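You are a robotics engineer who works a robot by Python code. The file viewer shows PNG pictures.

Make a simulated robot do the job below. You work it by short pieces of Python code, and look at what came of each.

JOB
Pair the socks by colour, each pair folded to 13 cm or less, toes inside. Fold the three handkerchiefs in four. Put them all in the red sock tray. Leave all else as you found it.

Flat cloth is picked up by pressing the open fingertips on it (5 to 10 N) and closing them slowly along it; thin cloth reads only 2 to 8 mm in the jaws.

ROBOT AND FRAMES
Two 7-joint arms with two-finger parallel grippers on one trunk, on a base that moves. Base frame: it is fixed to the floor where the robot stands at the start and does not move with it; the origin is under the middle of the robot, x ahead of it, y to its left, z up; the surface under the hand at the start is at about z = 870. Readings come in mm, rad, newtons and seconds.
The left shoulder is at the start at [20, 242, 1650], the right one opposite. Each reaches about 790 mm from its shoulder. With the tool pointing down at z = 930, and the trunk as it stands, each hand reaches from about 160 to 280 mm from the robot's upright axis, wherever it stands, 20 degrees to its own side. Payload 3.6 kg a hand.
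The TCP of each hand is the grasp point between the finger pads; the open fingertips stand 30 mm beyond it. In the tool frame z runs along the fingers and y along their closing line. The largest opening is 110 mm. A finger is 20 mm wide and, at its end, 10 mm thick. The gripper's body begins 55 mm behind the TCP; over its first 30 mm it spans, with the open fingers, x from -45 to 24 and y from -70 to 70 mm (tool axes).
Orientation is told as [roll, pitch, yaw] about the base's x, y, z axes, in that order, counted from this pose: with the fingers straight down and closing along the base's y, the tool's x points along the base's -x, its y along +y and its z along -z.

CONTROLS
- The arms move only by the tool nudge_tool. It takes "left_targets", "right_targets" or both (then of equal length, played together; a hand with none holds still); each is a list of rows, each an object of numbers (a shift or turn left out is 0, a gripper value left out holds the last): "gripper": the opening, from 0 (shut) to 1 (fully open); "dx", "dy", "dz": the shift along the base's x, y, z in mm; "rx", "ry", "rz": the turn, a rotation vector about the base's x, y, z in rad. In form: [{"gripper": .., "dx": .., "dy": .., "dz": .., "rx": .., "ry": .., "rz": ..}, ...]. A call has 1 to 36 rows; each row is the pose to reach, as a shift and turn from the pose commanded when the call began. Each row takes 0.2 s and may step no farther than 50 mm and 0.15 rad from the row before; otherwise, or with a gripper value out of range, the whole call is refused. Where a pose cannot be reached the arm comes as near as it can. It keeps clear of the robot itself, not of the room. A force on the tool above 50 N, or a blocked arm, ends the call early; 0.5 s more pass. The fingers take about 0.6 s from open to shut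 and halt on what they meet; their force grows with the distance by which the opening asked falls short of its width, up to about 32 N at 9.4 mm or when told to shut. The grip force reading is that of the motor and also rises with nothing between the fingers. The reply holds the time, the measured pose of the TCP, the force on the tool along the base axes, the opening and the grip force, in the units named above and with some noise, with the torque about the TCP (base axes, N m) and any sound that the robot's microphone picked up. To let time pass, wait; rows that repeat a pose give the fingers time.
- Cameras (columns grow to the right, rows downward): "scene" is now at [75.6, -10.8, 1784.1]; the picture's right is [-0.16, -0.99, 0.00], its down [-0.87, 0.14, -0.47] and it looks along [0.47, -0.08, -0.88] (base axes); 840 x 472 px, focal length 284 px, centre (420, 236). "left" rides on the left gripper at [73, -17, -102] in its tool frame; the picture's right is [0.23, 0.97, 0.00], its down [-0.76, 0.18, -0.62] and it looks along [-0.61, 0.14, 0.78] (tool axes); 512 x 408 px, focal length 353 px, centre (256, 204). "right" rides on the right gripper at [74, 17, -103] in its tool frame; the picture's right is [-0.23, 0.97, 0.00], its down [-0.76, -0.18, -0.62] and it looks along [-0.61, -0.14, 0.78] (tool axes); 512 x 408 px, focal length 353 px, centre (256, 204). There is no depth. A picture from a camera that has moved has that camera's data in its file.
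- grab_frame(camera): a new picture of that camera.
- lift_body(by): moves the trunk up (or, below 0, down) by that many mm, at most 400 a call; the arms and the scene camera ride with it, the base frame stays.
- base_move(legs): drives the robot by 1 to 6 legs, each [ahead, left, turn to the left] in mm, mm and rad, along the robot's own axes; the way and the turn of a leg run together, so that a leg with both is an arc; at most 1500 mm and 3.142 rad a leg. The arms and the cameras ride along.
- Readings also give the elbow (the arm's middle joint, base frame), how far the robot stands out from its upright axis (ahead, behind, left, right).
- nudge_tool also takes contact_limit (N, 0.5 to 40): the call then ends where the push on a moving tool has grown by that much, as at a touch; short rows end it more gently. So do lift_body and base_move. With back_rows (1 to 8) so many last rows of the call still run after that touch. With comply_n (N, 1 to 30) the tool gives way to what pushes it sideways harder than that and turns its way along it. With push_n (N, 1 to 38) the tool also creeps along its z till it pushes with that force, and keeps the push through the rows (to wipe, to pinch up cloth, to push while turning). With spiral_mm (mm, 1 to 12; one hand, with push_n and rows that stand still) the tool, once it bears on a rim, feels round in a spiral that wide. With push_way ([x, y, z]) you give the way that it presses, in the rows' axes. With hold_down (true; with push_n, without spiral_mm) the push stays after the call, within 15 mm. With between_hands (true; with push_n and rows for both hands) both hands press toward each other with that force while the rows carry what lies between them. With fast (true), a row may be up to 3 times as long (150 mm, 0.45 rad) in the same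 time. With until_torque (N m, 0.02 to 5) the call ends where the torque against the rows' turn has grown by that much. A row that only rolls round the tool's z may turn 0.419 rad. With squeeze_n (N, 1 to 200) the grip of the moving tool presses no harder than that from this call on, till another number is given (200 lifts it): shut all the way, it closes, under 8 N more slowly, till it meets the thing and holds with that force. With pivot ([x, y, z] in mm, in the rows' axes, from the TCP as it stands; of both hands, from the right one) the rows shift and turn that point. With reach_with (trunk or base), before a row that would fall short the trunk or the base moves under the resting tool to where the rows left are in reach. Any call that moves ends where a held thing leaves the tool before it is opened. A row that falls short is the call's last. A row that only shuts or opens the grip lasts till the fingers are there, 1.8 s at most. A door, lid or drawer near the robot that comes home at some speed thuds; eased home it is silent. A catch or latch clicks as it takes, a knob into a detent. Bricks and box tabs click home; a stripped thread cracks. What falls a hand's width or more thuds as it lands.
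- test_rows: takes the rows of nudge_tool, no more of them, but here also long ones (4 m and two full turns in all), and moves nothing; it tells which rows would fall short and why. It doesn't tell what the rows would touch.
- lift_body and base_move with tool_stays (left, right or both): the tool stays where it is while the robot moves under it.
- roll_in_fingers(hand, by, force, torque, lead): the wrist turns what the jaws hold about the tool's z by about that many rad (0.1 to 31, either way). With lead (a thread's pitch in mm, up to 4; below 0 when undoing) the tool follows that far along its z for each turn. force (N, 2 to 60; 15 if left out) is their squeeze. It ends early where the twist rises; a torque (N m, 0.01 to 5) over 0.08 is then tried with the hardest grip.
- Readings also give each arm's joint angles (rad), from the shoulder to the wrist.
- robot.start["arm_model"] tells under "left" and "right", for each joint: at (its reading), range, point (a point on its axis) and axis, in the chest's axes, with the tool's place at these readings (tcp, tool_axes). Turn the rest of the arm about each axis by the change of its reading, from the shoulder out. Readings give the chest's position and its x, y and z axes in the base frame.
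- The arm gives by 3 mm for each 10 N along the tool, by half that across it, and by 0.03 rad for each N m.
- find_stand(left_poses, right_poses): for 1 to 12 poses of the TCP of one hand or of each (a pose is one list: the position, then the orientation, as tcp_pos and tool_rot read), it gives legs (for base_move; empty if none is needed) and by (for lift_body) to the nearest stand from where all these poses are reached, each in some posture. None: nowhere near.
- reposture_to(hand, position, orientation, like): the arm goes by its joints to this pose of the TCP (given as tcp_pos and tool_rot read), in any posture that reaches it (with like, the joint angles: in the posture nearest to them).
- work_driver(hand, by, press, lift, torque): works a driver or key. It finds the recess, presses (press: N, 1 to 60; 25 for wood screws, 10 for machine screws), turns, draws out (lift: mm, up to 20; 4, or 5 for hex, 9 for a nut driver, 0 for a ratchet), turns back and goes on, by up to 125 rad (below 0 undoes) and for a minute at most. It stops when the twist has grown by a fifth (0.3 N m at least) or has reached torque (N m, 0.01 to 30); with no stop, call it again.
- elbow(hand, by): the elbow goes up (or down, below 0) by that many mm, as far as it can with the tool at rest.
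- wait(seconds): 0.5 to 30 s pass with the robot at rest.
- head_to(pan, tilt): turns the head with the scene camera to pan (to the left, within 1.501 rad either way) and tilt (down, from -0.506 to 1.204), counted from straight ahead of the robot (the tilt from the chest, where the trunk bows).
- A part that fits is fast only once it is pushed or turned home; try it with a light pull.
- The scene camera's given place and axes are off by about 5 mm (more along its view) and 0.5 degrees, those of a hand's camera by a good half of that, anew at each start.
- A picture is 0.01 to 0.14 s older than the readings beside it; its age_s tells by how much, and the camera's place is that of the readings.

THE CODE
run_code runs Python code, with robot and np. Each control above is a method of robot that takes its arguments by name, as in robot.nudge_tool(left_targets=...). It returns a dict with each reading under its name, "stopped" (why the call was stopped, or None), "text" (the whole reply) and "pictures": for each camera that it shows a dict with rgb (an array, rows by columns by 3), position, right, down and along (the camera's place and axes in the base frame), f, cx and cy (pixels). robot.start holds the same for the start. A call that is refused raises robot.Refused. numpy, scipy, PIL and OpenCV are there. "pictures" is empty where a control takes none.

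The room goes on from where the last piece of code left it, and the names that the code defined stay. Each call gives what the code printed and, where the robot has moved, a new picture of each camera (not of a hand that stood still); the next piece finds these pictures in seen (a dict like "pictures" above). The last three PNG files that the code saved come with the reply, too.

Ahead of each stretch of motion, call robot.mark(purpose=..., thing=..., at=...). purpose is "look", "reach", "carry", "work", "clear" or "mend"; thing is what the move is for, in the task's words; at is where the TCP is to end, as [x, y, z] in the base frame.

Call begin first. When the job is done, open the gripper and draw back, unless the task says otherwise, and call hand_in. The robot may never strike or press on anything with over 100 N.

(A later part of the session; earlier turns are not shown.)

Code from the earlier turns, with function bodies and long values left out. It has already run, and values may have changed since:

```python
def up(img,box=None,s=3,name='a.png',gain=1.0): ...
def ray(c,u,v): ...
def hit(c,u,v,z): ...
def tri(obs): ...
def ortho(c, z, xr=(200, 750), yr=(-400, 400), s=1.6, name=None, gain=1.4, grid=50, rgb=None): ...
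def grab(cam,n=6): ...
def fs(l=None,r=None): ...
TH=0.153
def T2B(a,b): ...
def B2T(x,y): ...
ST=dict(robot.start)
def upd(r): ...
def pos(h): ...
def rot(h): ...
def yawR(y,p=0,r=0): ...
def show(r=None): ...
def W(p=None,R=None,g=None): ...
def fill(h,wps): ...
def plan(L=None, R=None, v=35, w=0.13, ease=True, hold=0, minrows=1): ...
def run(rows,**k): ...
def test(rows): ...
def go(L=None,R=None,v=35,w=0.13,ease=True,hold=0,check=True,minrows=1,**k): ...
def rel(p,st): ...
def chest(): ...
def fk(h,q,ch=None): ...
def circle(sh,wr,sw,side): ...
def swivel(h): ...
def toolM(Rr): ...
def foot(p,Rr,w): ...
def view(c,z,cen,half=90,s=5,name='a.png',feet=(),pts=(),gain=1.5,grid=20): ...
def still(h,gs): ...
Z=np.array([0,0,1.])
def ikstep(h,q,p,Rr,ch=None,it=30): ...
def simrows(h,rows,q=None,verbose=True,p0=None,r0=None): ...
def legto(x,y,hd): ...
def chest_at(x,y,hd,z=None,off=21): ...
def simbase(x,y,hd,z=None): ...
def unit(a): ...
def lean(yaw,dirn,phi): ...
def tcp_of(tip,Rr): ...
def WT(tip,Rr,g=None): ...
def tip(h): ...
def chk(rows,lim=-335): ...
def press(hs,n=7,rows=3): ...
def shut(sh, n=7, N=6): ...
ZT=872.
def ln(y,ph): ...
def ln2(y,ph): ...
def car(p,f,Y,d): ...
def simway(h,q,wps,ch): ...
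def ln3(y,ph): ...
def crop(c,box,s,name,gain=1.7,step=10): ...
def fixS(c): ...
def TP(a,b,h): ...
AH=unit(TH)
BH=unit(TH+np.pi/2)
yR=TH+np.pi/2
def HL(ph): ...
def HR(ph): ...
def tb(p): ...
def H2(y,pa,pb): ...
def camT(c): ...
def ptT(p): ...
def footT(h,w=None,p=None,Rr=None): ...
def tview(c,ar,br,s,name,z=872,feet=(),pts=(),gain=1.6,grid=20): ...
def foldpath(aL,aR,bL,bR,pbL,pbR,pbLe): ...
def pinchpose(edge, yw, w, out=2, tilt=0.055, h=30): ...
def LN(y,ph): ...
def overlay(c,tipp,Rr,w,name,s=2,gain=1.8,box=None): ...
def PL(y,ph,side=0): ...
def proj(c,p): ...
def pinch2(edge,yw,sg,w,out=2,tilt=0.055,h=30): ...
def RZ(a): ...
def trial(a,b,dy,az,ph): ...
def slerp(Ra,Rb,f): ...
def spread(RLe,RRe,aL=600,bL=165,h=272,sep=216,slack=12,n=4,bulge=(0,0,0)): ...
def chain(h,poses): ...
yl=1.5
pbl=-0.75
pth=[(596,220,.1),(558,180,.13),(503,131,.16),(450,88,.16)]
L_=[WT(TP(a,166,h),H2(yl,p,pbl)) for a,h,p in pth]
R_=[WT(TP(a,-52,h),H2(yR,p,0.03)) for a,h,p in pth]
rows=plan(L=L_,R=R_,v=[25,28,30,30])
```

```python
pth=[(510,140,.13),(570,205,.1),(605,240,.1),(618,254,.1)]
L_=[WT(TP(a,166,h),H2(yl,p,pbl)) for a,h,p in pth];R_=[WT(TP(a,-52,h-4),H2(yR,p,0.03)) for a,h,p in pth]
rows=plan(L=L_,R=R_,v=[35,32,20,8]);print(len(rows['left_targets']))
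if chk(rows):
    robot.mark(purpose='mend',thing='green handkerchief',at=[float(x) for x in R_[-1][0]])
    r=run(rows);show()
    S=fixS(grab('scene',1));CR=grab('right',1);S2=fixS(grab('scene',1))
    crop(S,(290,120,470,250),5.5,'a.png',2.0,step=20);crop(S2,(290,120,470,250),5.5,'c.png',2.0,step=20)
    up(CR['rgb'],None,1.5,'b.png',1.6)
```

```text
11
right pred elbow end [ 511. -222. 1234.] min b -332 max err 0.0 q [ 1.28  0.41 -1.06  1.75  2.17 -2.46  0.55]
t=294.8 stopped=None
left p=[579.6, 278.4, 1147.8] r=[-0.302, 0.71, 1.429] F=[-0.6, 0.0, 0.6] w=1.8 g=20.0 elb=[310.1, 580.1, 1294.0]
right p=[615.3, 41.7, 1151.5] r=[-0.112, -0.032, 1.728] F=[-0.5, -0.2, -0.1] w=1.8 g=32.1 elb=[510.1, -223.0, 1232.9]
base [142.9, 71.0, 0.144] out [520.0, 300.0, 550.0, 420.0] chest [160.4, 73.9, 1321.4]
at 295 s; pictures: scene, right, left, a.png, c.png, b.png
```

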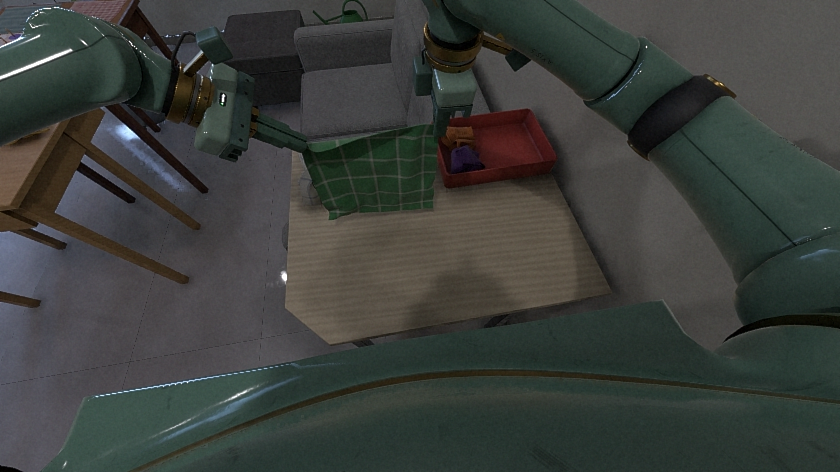

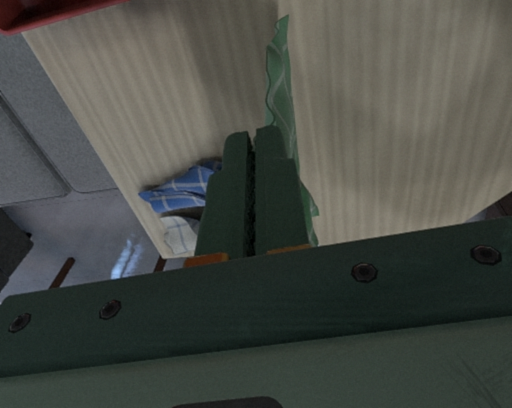

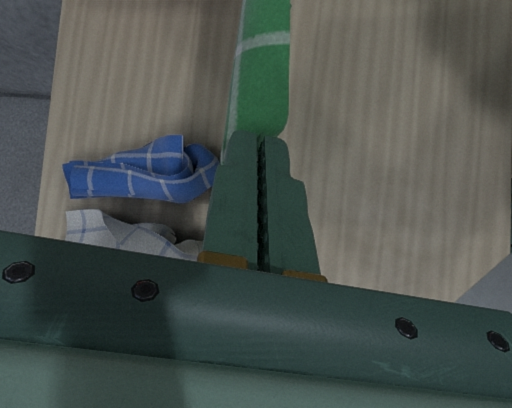

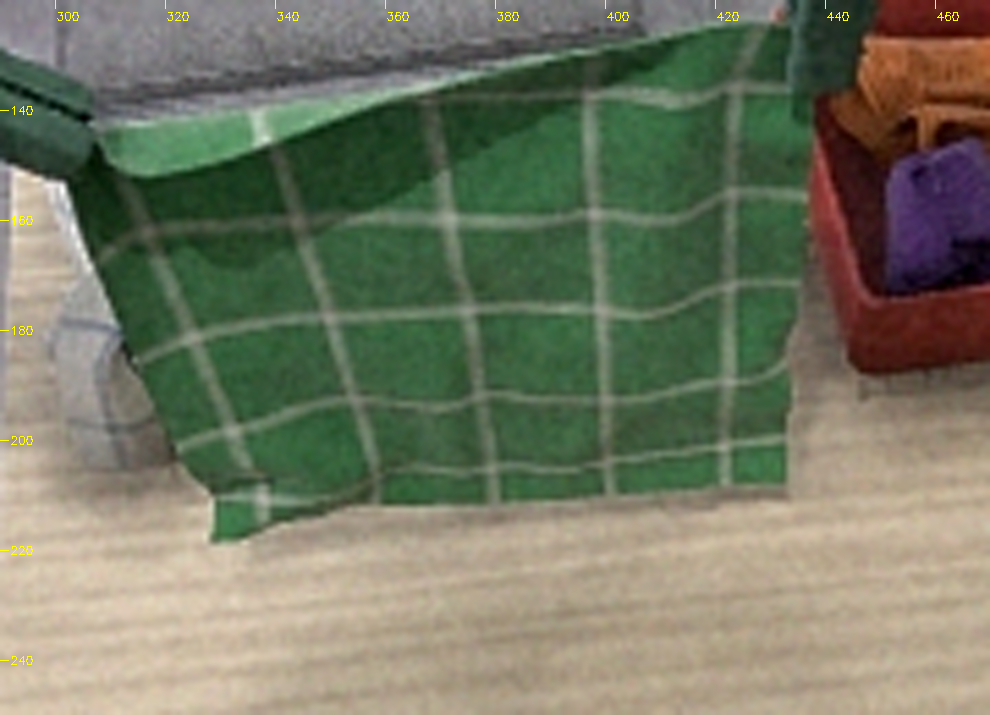

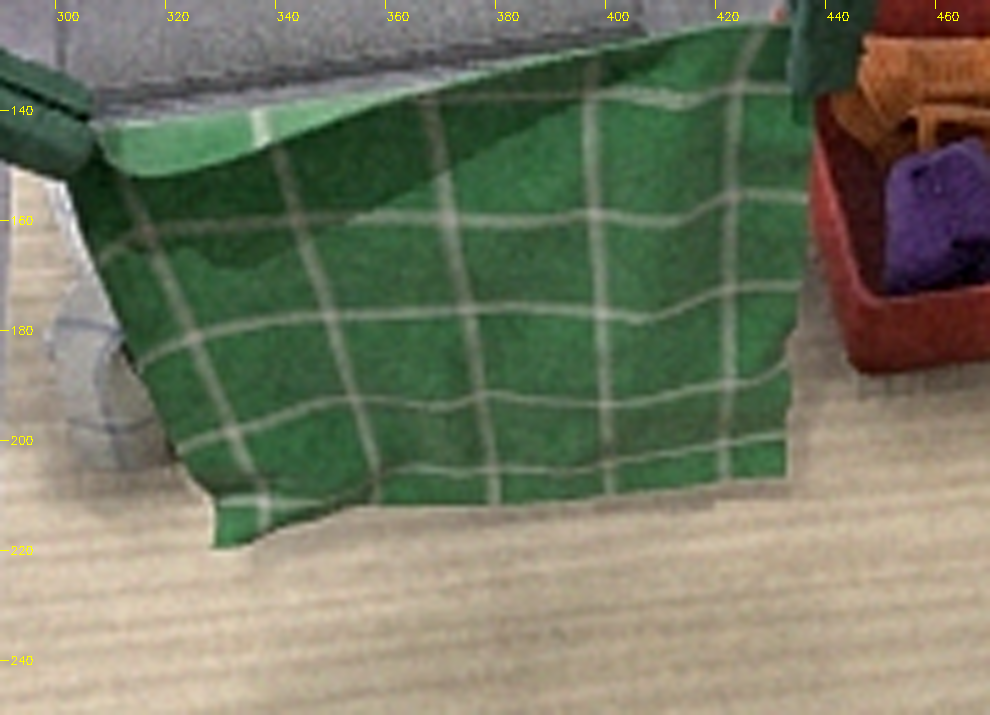

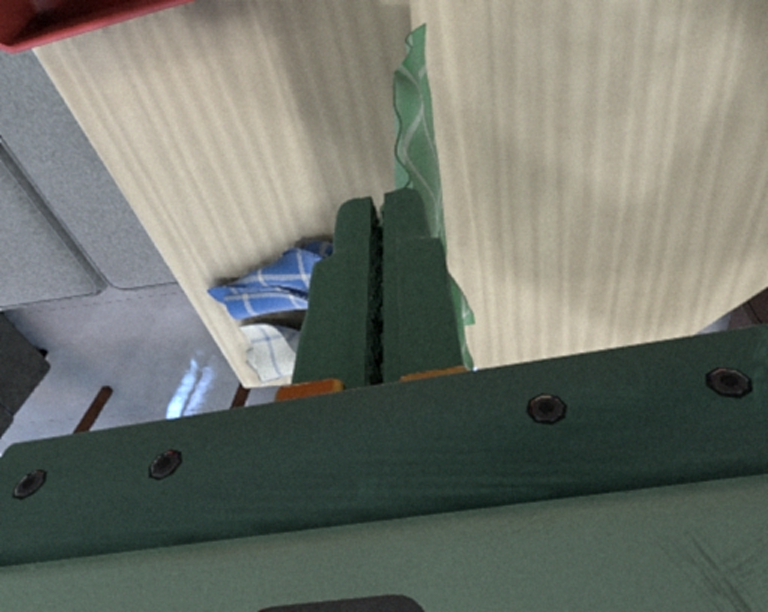

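```python
S=fixS(grab('scene',3));CR=grab('right',3)
crop(CR,(255,0,335,240),4.2,'a.png',1.8,step=10)
for o in [((433,207),(283.5,16)),((328.5,219),(315.5,216))]:
    p,e=tri([(S,*o[0]),(CR,*o[1])]);print(tb(p),e)
for u,v in [(433,207),(400,209.5),(360,211.5),(328.5,219)]: print([tb(hit(S,u,v,ZT+h)) for h in (10,20,30)])
```

```text
[615. -50.  29.] [np.float64(2.6), np.float64(2.6)]
[615. 189.  39.] [np.float64(1.8), np.float64(1.8)]
[array([625., -56.,  10.]), array([619., -54.,  20.]), array([612., -52.,  30.])]
[array([631.,  24.,  10.]), array([625.,  25.,  20.]), array([618.,  25.,  30.])]
[array([642., 120.,  10.]), array([635., 119.,  20.]), array([628., 117.,  30.])]
[array([633., 195.,  10.]), array([626., 193.,  20.]), array([620., 190.,  30.])]
at 296 s; pictures: a.png
```

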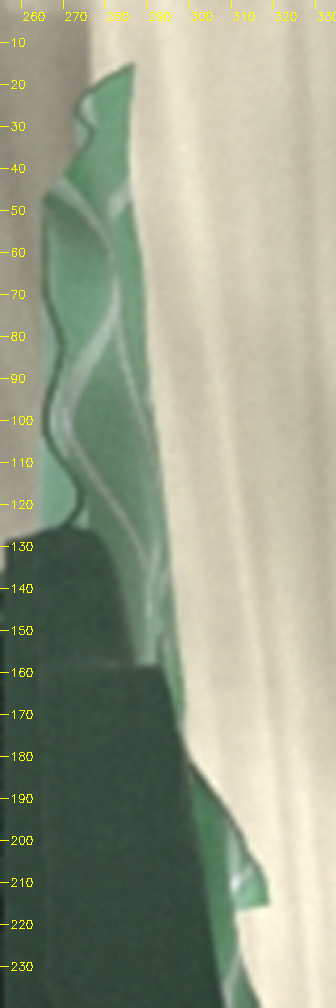

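```python
pth=[(612,227,.1),(562,208,.1),(524,187,.12),(484,144,.14),(456,104,.14)]
L_=[WT(TP(a,166,h-3),H2(yl,p,pbl)) for a,h,p in pth];R_=[WT(TP(a,-52,h),H2(yR,p,0.0)) for a,h,p in pth]
rows=plan(L=L_,R=R_,v=[16,20,24,28,28]);print(len(rows['left_targets']))
if chk(rows):
    robot.mark(purpose='work',thing='green handkerchief',at=[float(x) for x in R_[-1][0]])
    r=run(rows);show()
    S=fixS(grab('scene',6));CR=grab('right',2);CL=grab('left',2)
    tview(S,(420,700),(-110,230),3,'a.png',z=874,gain=1.8)
    up(CR['rgb'],None,1.5,'b.png',1.6);up(CL['rgb'],None,1.5,'c.png',1.6)
```

```text
12
right pred elbow end [ 437. -268. 1125.] min b -331 max err 0.0 q [ 0.83  0.54 -1.26  2.28  1.69 -2.37  0.81]
t=298.8 stopped=None
left p=[417.2, 252.9, 994.3] r=[-0.333, 0.697, 1.431] F=[-0.6, -0.1, 0.4] w=1.8 g=19.5 elb=[227.9, 605.2, 1235.0]
right p=[454.6, 17.1, 1005.7] r=[-0.133, 0.0, 1.719] F=[-0.4, 0.1, -0.4] w=1.8 g=31.8 elb=[437.9, -268.1, 1127.0]
base [142.9, 71.0, 0.144] out [350.0, 300.0, 580.0, 450.0] chest [160.2, 73.7, 1321.6]
at 299 s; pictures: scene, right, left, a.png, b.png, c.png
```

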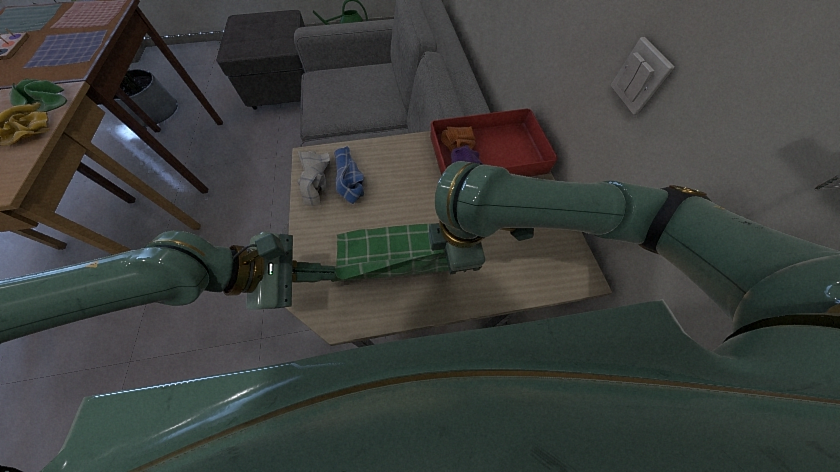

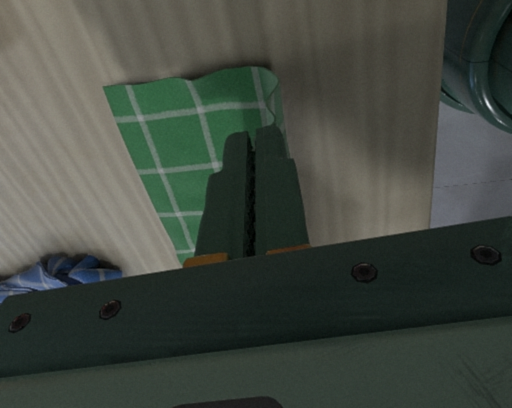

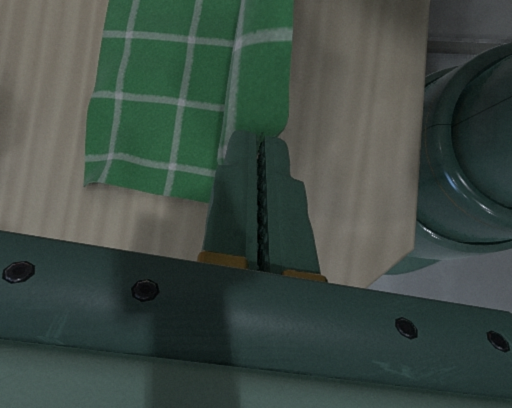

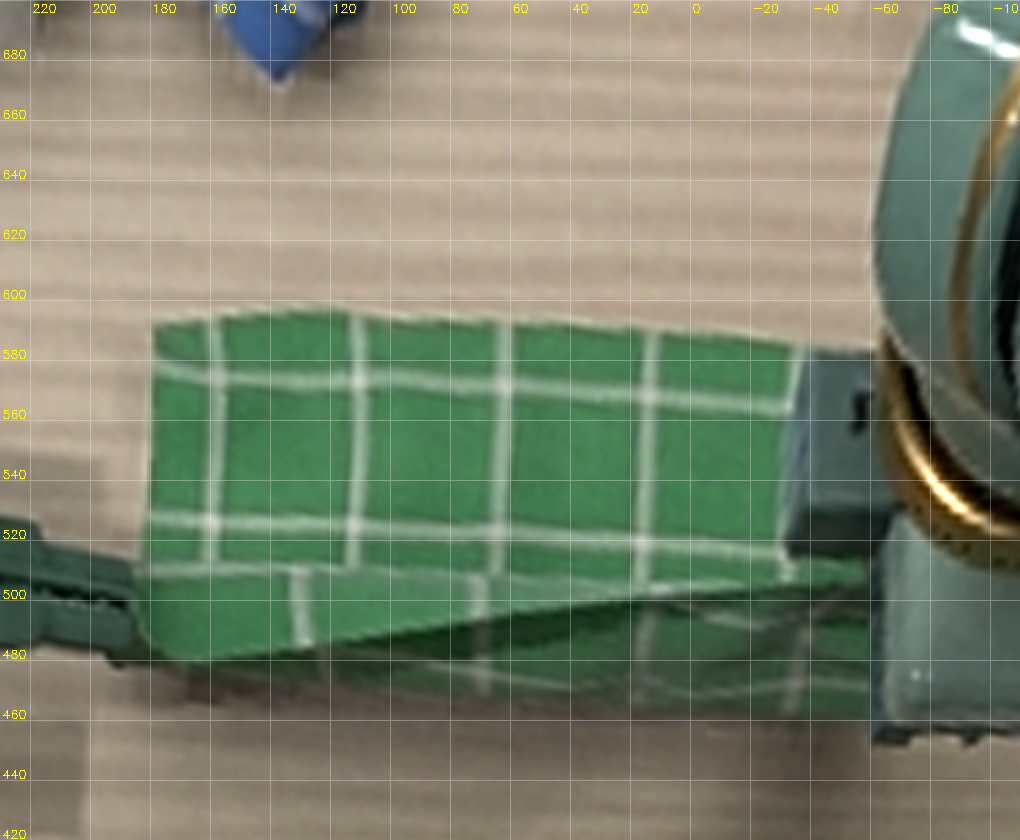

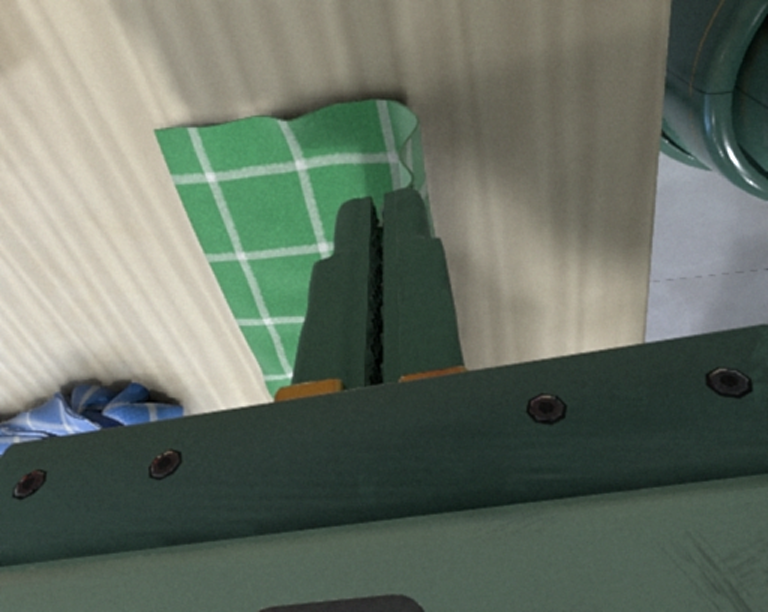

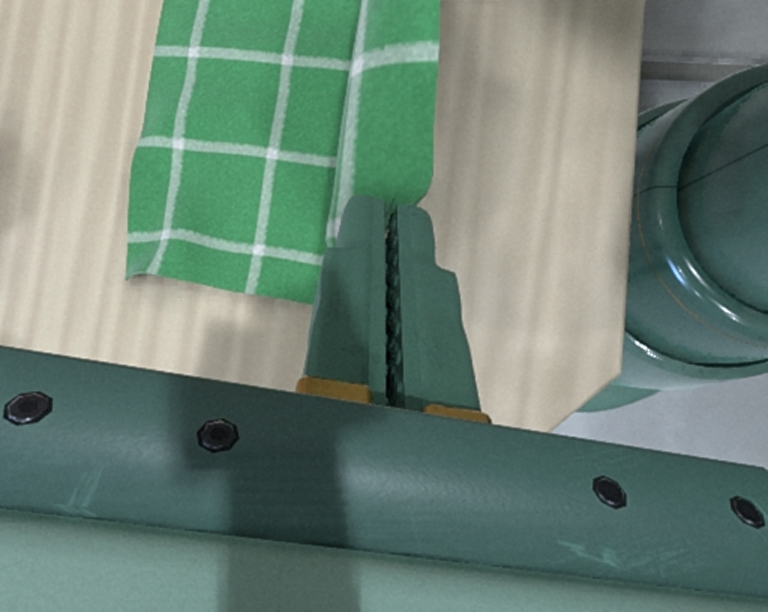

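```python
cR=tb(hit(CR,103.5,86.5,874));cL=tb(hit(CL,84,185,876));print(cL,cR,tb(hit(CL,90,140,874)))
aL,aR=597-16,cR[0]-16
bL,bR=166,cR[1]+7
arc=[(-96,96,0.03,0),(-58,82,-.08,.2),(-24,52,-.17,.6),(-6,25,-.23,.9),(0,12,-.26,1)]
L_=[WT(TP(aL+d,bL,h),H2(yl,p,pbl+0.1*f)) for d,h,p,f in arc];R_=[WT(TP(aR+d,bR,h),H2(yR,p,0)) for d,h,p,f in arc]
rows=plan(L=L_,R=R_,v=[30,30,28,20,14]);print(len(rows['left_targets']),aL,aR,bL,bR)
if abs(cR[1]+58)<10 and abs(cR[0]-583)<10 and chk(rows):
    robot.mark(purpose='work',thing='green handkerchief',at=[float(x) for x in R_[-1][0]])
    r=run(rows);show()
    S=fixS(grab('scene',6));CR=grab('right',2);CL=grab('left',2)
    tview(S,(420,700),(-110,230),3,'a.png',z=874,gain=1.8)
    up(CR['rgb'],None,1.5,'b.png',1.6);up(CL['rgb'],None,1.5,'c.png',1.6)
```

```text
[590. 181.   4.] [580. -61.   2.] [591. 147.   2.]
9 581 564.0 166 -54.0
right pred elbow end [ 446. -188. 1110.] min b -331 max err 0.0 q [ 0.82  0.27 -1.03  1.34  1.75 -2.21  0.07]
t=301.2 stopped=None
left p=[554.3, 271.4, 907.6] r=[0.079, 0.688, 1.442] F=[-0.5, 0.0, 0.6] w=1.8 g=19.5 elb=[356.1, 505.0, 1188.8]
right p=[573.4, 34.0, 913.0] r=[0.253, -0.002, 1.726] F=[-0.3, 0.2, 0.0] w=1.8 g=32.2 elb=[445.9, -190.0, 1110.9]
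base [142.9, 71.0, 0.144] out [550.0, 300.0, 460.0, 380.0] chest [160.2, 73.8, 1322.0]
at 301 s; pictures: scene, right, left, a.png, b.png, c.png
```

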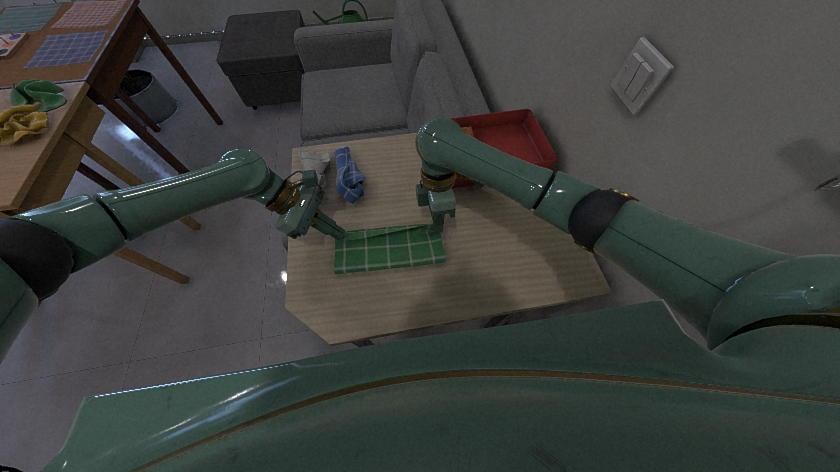

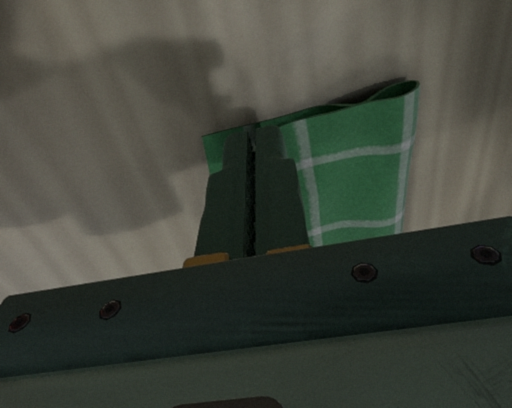

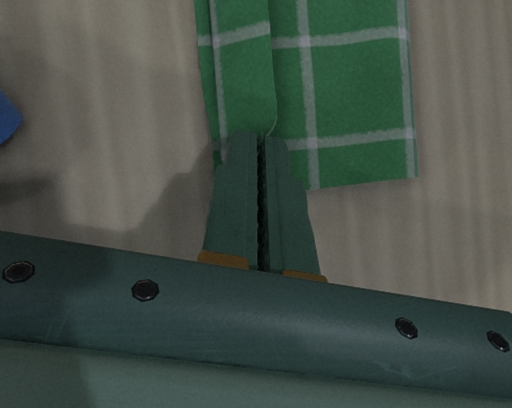

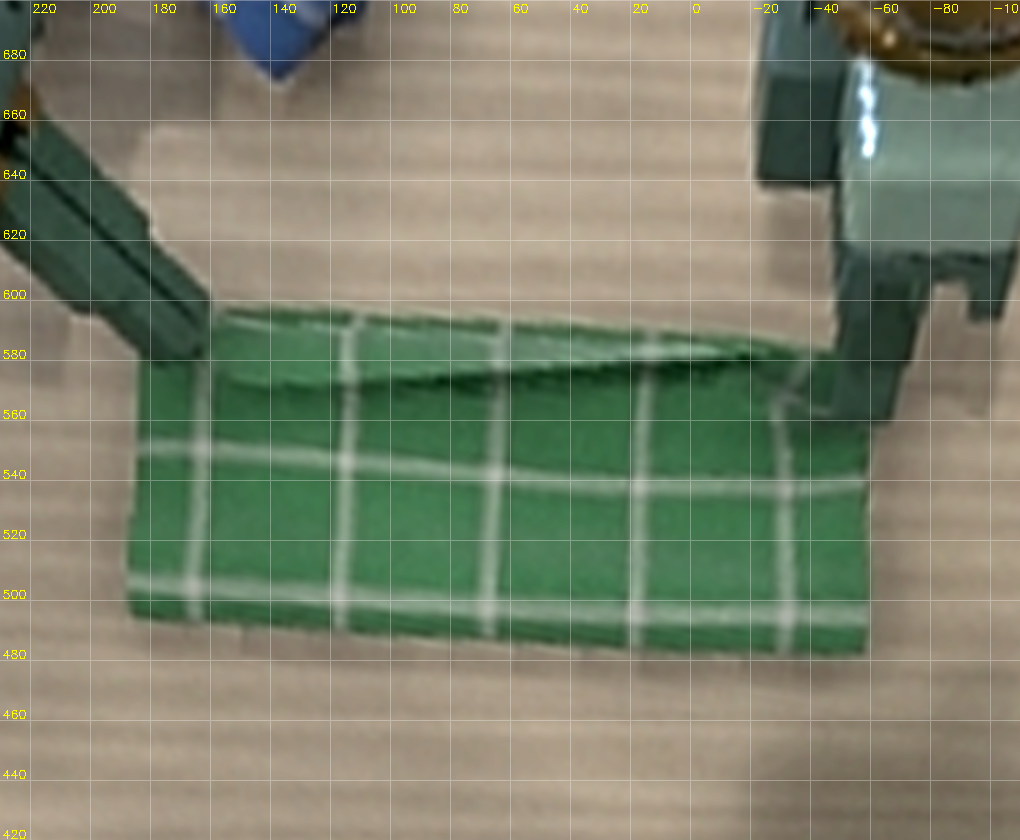

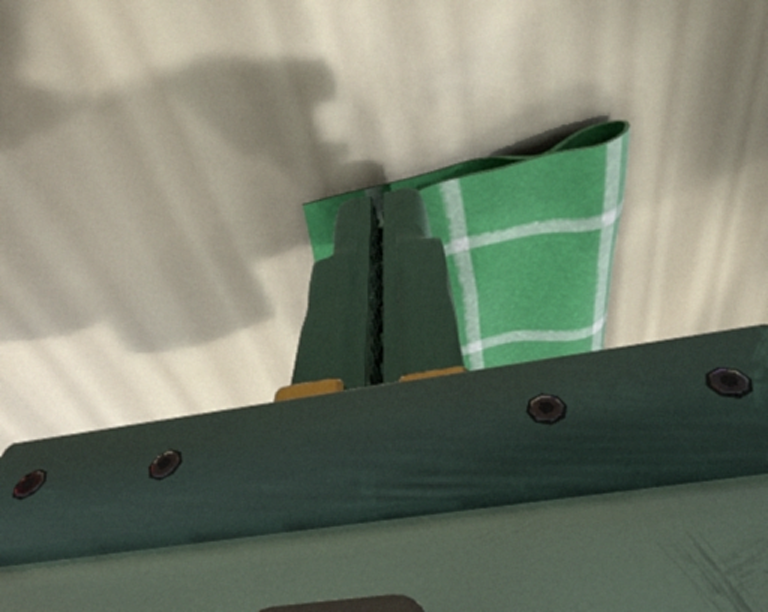

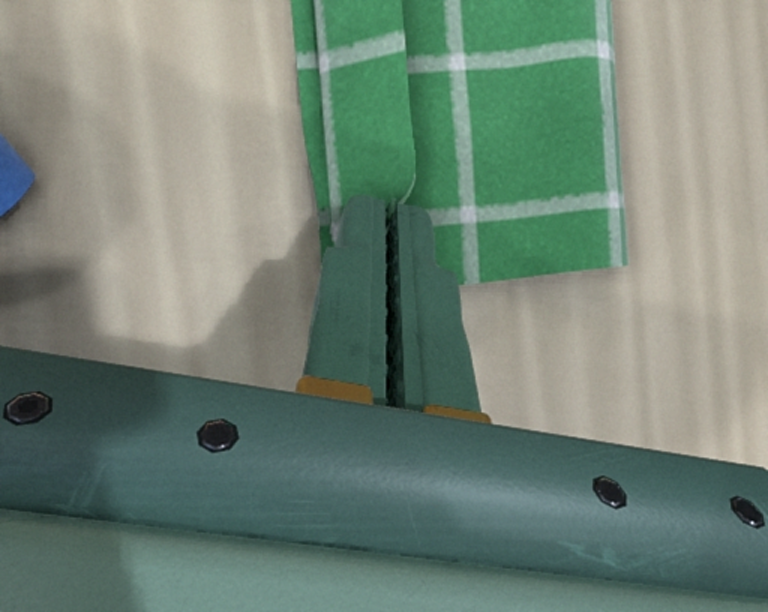

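```python
print('R top72',tb(hit(CR,300,123,876)),tb(hit(CR,307,163,876)),'bottom corner',tb(hit(CR,203,136,874)),'centre',tb(hit(CR,408,93,888)))
print('L top72',tb(hit(CL,312,143,877)),tb(hit(CL,305,41,877)),'bottom edge',tb(hit(CL,198,41,874)),tb(hit(CL,213,143,874)))
for o in [((400.5,0),)]: pass
crop(S,(325,215,455,285),8,'a.png',1.9,step=10)
```

```text
R top72 [541. -55.   4.] [541. -33.   4.] bottom corner [584. -62.   2.] centre [496. -58.  16.]
L top72 [552. 166.   5.] [549. 120.   5.] bottom edge [597. 116.   2.] [598. 161.   2.]
at 301 s; pictures: a.png
```

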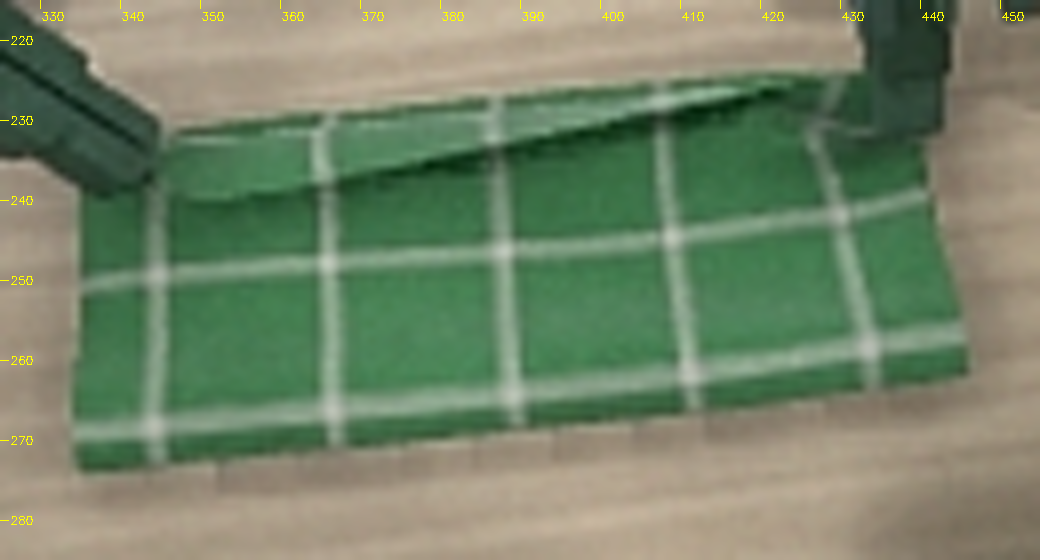

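```python
fL,fR=597-113,584-113
pth=[(50,66,-.1),(-4,98,.05),(24,71,-.05),(50,46,-.15),(74,25,-.22),(94,12,-.26)]
L_=[WT(TP(fL+d,166,max(h-3,12)),H2(yl,p,pbl+0.08)) for d,h,p in pth];R_=[WT(TP(fR+d,-54,h),H2(yR,p,0)) for d,h,p in pth]
rows=plan(L=L_[:2],R=R_[:2],v=32);rows2=None
robot.mark(purpose='mend',thing='green handkerchief',at=[float(x) for x in R_[-1][0]])
if chk(rows):
    r=run(rows)
    S1=fixS(grab('scene',1))
    rows=plan(L=L_[2:],R=R_[2:],v=[26,26,22,16])
    if chk(rows): r=run(rows);show()
    S=fixS(grab('scene',5));CR=grab('right',2);CL=grab('left',2)
    tview(S,(420,700),(-110,230),3,'a.png',z=876,gain=1.8)
    up(CR['rgb'],None,1.5,'b.png',1.6);up(CL['rgb'],None,1.5,'c.png',1.6)
```

```text
right pred elbow end [ 440. -266. 1129.] min b -330 max err 0.0 q [ 0.84  0.54 -1.22  2.18  1.76 -2.32  0.71]
right pred elbow end [ 446. -187. 1109.] min b -326 max err 0.0 q [ 0.82  0.27 -1.02  1.34  1.75 -2.22  0.07]
t=305.3 stopped=None
left p=[551.7, 271.3, 907.1] r=[0.079, 0.703, 1.437] F=[-0.5, -0.2, 1.2] w=1.8 g=19.8 elb=[355.8, 506.1, 1192.0]
right p=[574.0, 33.7, 913.4] r=[0.25, -0.002, 1.724] F=[-0.7, 0.0, -0.1] w=1.8 g=31.8 elb=[444.9, -190.0, 1110.1]
base [142.9, 70.9, 0.144] out [540.0, 300.0, 470.0, 380.0] chest [160.3, 74.0, 1322.0]
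at 305 s; pictures: scene, a.png, b.png, c.png
```

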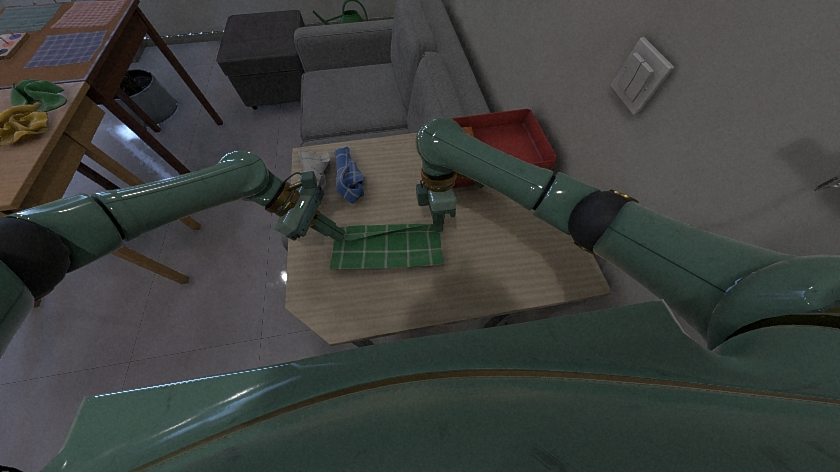

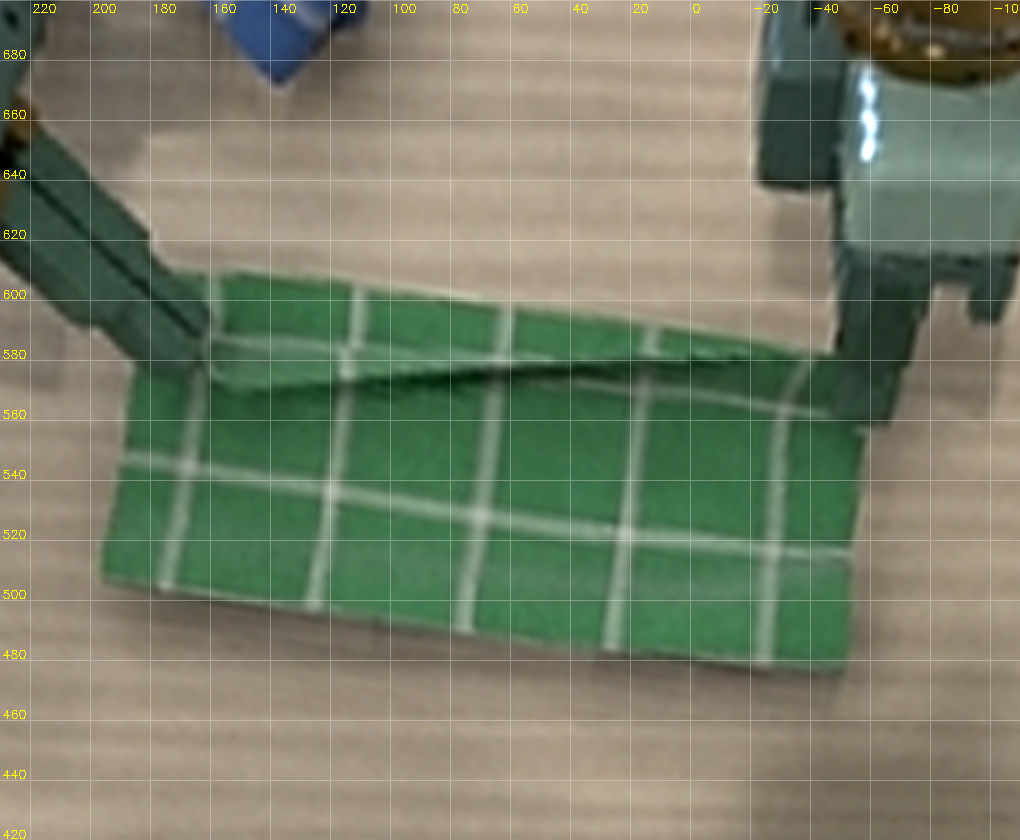

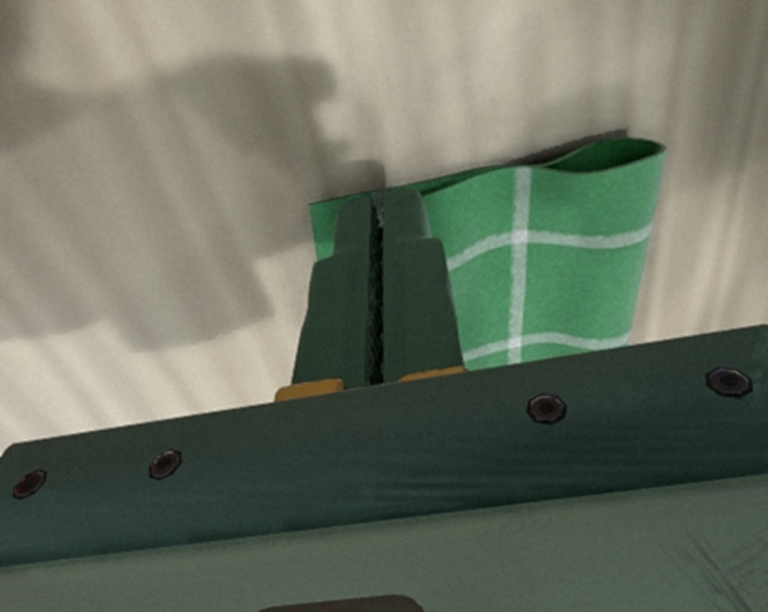

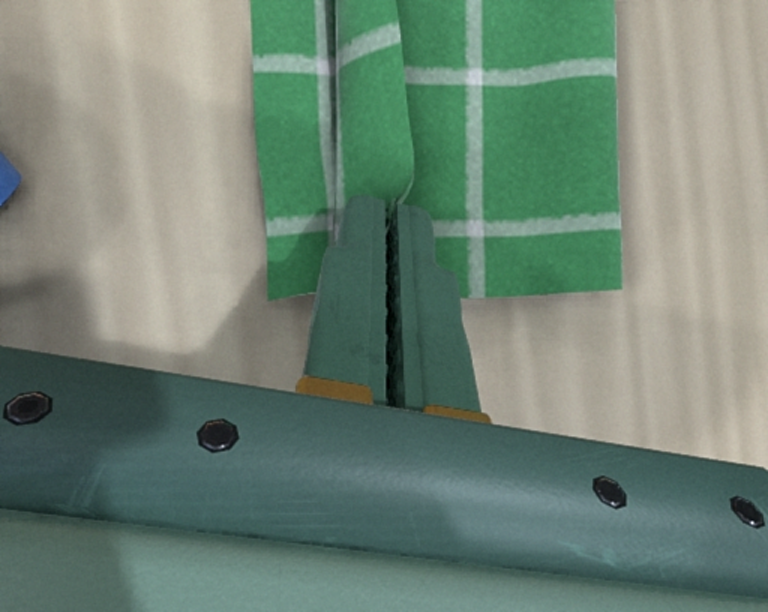

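```python
tl,tr=tip('left'),tip('right');Rl,Rr=rot('left'),rot('right')
yS=TH-0.14
L_=[WT(tl+AH*7,Rl,14),WT(tl+AH*30+Z*1,Rl,26),WT(tl+AH*40+Z*30+BH*8,Rl,28),WT(TP(595,190,75),H2(0.9,0,-0.35),30),WT(TP(570,180,62),yawR(yS),30)]
R_=[WT(tr+AH*4,Rr,14),WT(tr+AH*18+Z*1,Rr,26),WT(tr+AH*28+Z*30,Rr,28),WT(TP(600,-85,90),H2(1.1,-0.05,0),36),WT(TP(610,-140,110),yawR(0.3),40)]
rows=plan(L=L_,R=R_,v=[7,14,25,35,35]);print(len(rows['left_targets']))
if chk(rows):
    robot.mark(purpose='clear',thing='green handkerchief',at=[float(x) for x in L_[-1][0]])
    r=run(rows);show()
    S=fixS(grab('scene',6));CL=grab('left',3)
    tview(S,(420,700),(-110,230),3,'a.png',z=876,gain=1.8)
    tview(CL,(490,650),(110,250),6,'b.png',z=876,gain=1.6,grid=10,feet=[footT('left')])
```

```text
18
right pred elbow end [ 462. -283. 1172.] min b -351 max err 0.0 q [ 0.99  0.6  -1.06  1.69  1.81 -2.14  1.5 ]
elbow near wall
at 305 s; pictures: scene
```

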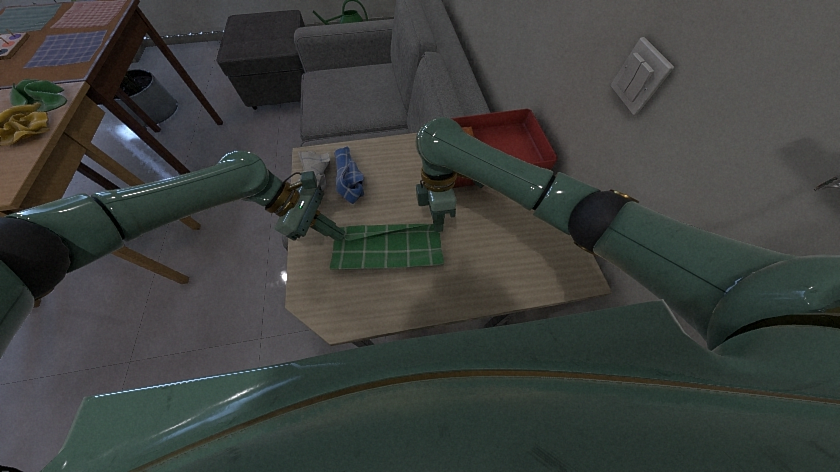

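```python
L_=[WT(tl+AH*7,Rl,14),WT(tl+AH*30+Z*1,Rl,26),WT(tl+AH*40+Z*30+BH*8,Rl,28),WT(TP(600,275,100),H2(1.0,0,-0.4),30),WT(TP(585,350,120),H2(0.2,0.1,-0.15),30)]
R_=[WT(tr+AH*4,Rr,14),WT(tr+AH*18+Z*1,Rr,26),WT(tr+AH*28+Z*30,Rr,28),WT(TP(585,40,75),H2(0.95,-0.05,0.05),30),WT(TP(568,176,50),yawR(yS),30)]
rows=plan(L=L_,R=R_,v=[7,14,25,35,35],w=0.14);print(len(rows['left_targets']))
if chk(rows):
    robot.mark(purpose='reach',thing='green handkerchief',at=[float(x) for x in R_[-1][0]])
    r=run(rows);show()
    S=fixS(grab('scene',6));CR=grab('right',3)
    tview(S,(420,700),(-110,230),3,'a.png',z=876,gain=1.8)
    tview(CR,(490,650),(110,250),6,'b.png',z=876,gain=1.6,grid=10,feet=[footT('right')])
```

```text
18
right pred elbow end [ 432.  -10. 1154.] min b -254 max err 0.0 q [ 0.98 -0.3  -1.22  0.96  1.4  -1.96  1.9 ]
t=309.2 stopped=None
left p=[520.6, 439.4, 1021.0] r=[-0.159, -0.093, 0.217] F=[-0.2, -0.1, 0.5] w=29.9 g=0.1 elb=[255.0, 606.1, 1283.0]
right p=[534.4, 260.8, 952.1] r=[0.002, 0.005, 0.012] F=[-0.5, -0.1, -0.3] w=29.9 g=0.1 elb=[433.1, -11.1, 1155.0]
base [142.9, 71.0, 0.144] out [470.0, 300.0, 580.0, 310.0] chest [160.2, 74.1, 1321.4]
at 309 s; pictures: scene, right, left, a.png, b.png
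```

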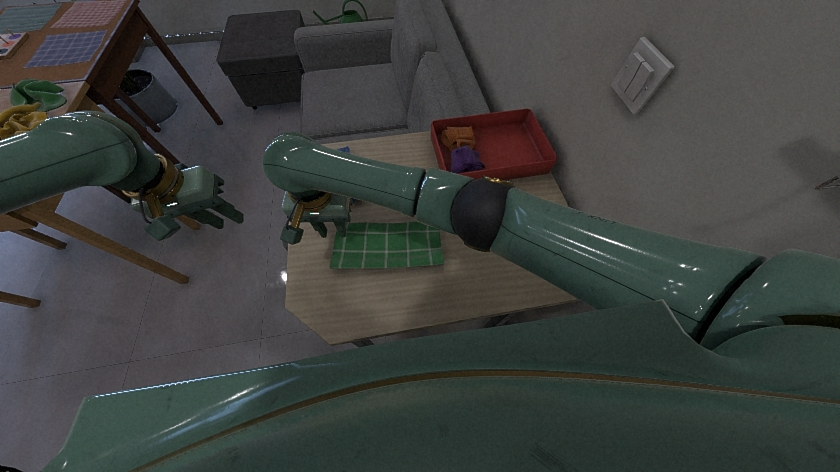

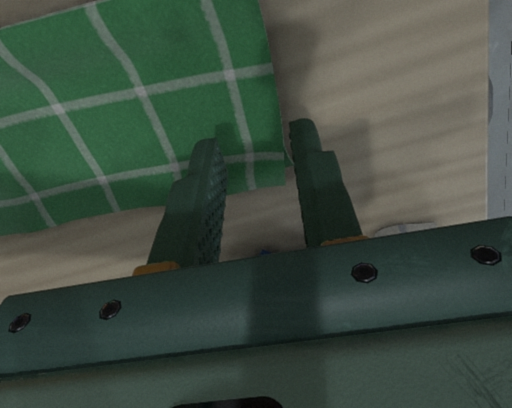

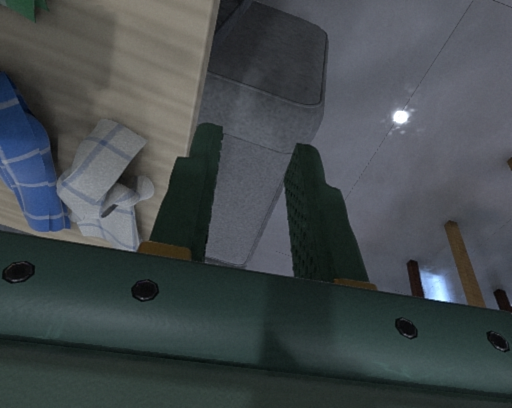

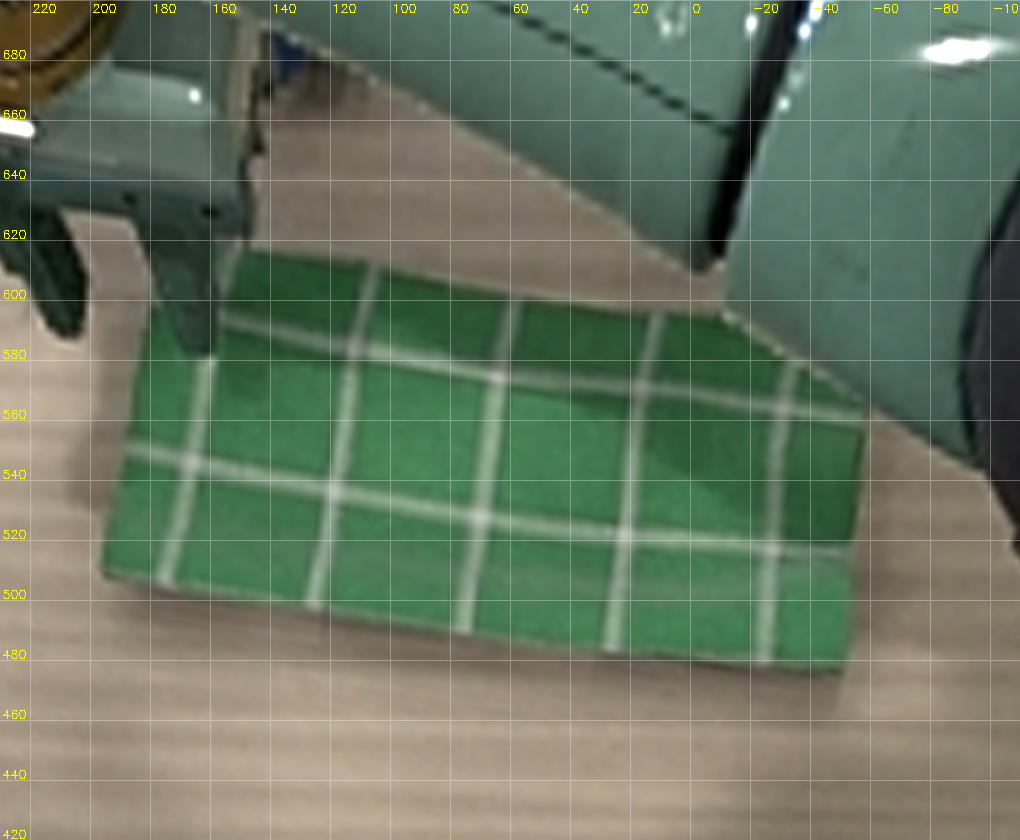

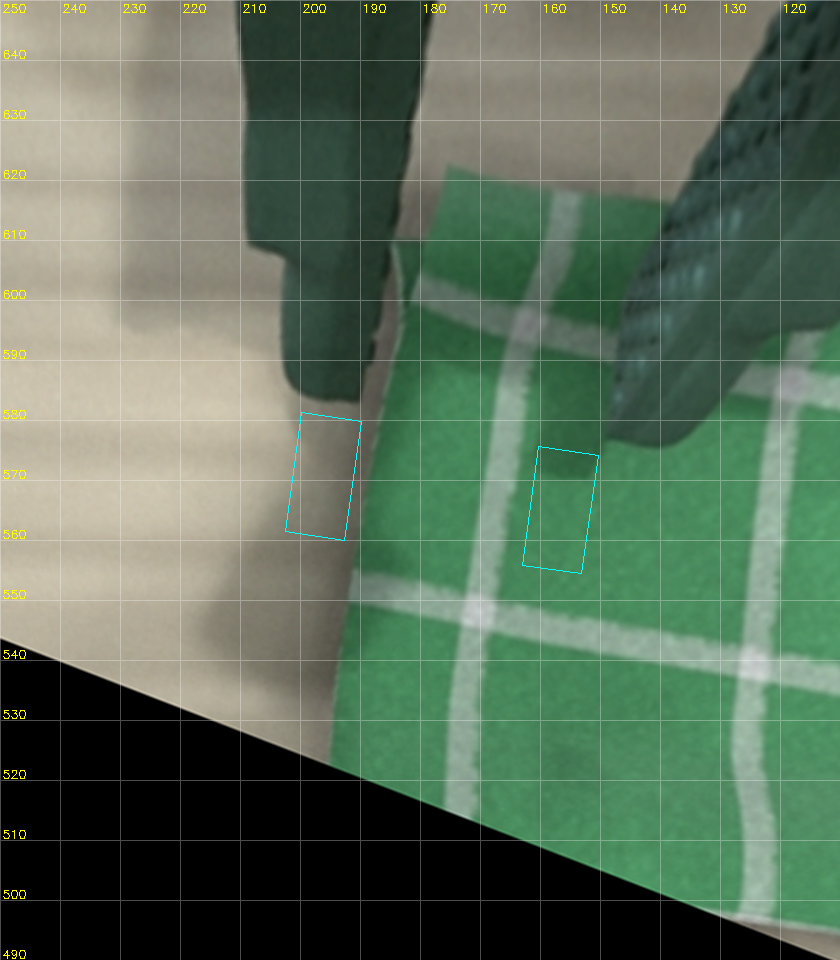

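```python
p2,R2,d2=pinch2((570,188),yS,-1,32,out=3,tilt=0.05,h=5)
robot.mark(purpose='reach',thing='green handkerchief',at=[float(x) for x in tcp_of(p2,R2)])
r=go(R=[WT(p2,R2,32)],v=20)
press(['right'],n=7,rows=3)
CR=grab('right',2);crop(CR,(150,40,370,220),4.5,'a.png',1.8,step=20)
r=shut({'right':d2*11},N=5)
CR=grab('right',2);up(CR['rgb'],None,2,'b.png',1.7)
```

```text
press [([535.3, 260.9, 901.6], [-2.0, -2.0, 6.2])] 311.6
shut [([535.1, 251.8, 904.9], [0.1, 2.4, 10.4], 6.9, 22.0)] 313.1
at 313 s; pictures: scene, right, a.png, b.png
```

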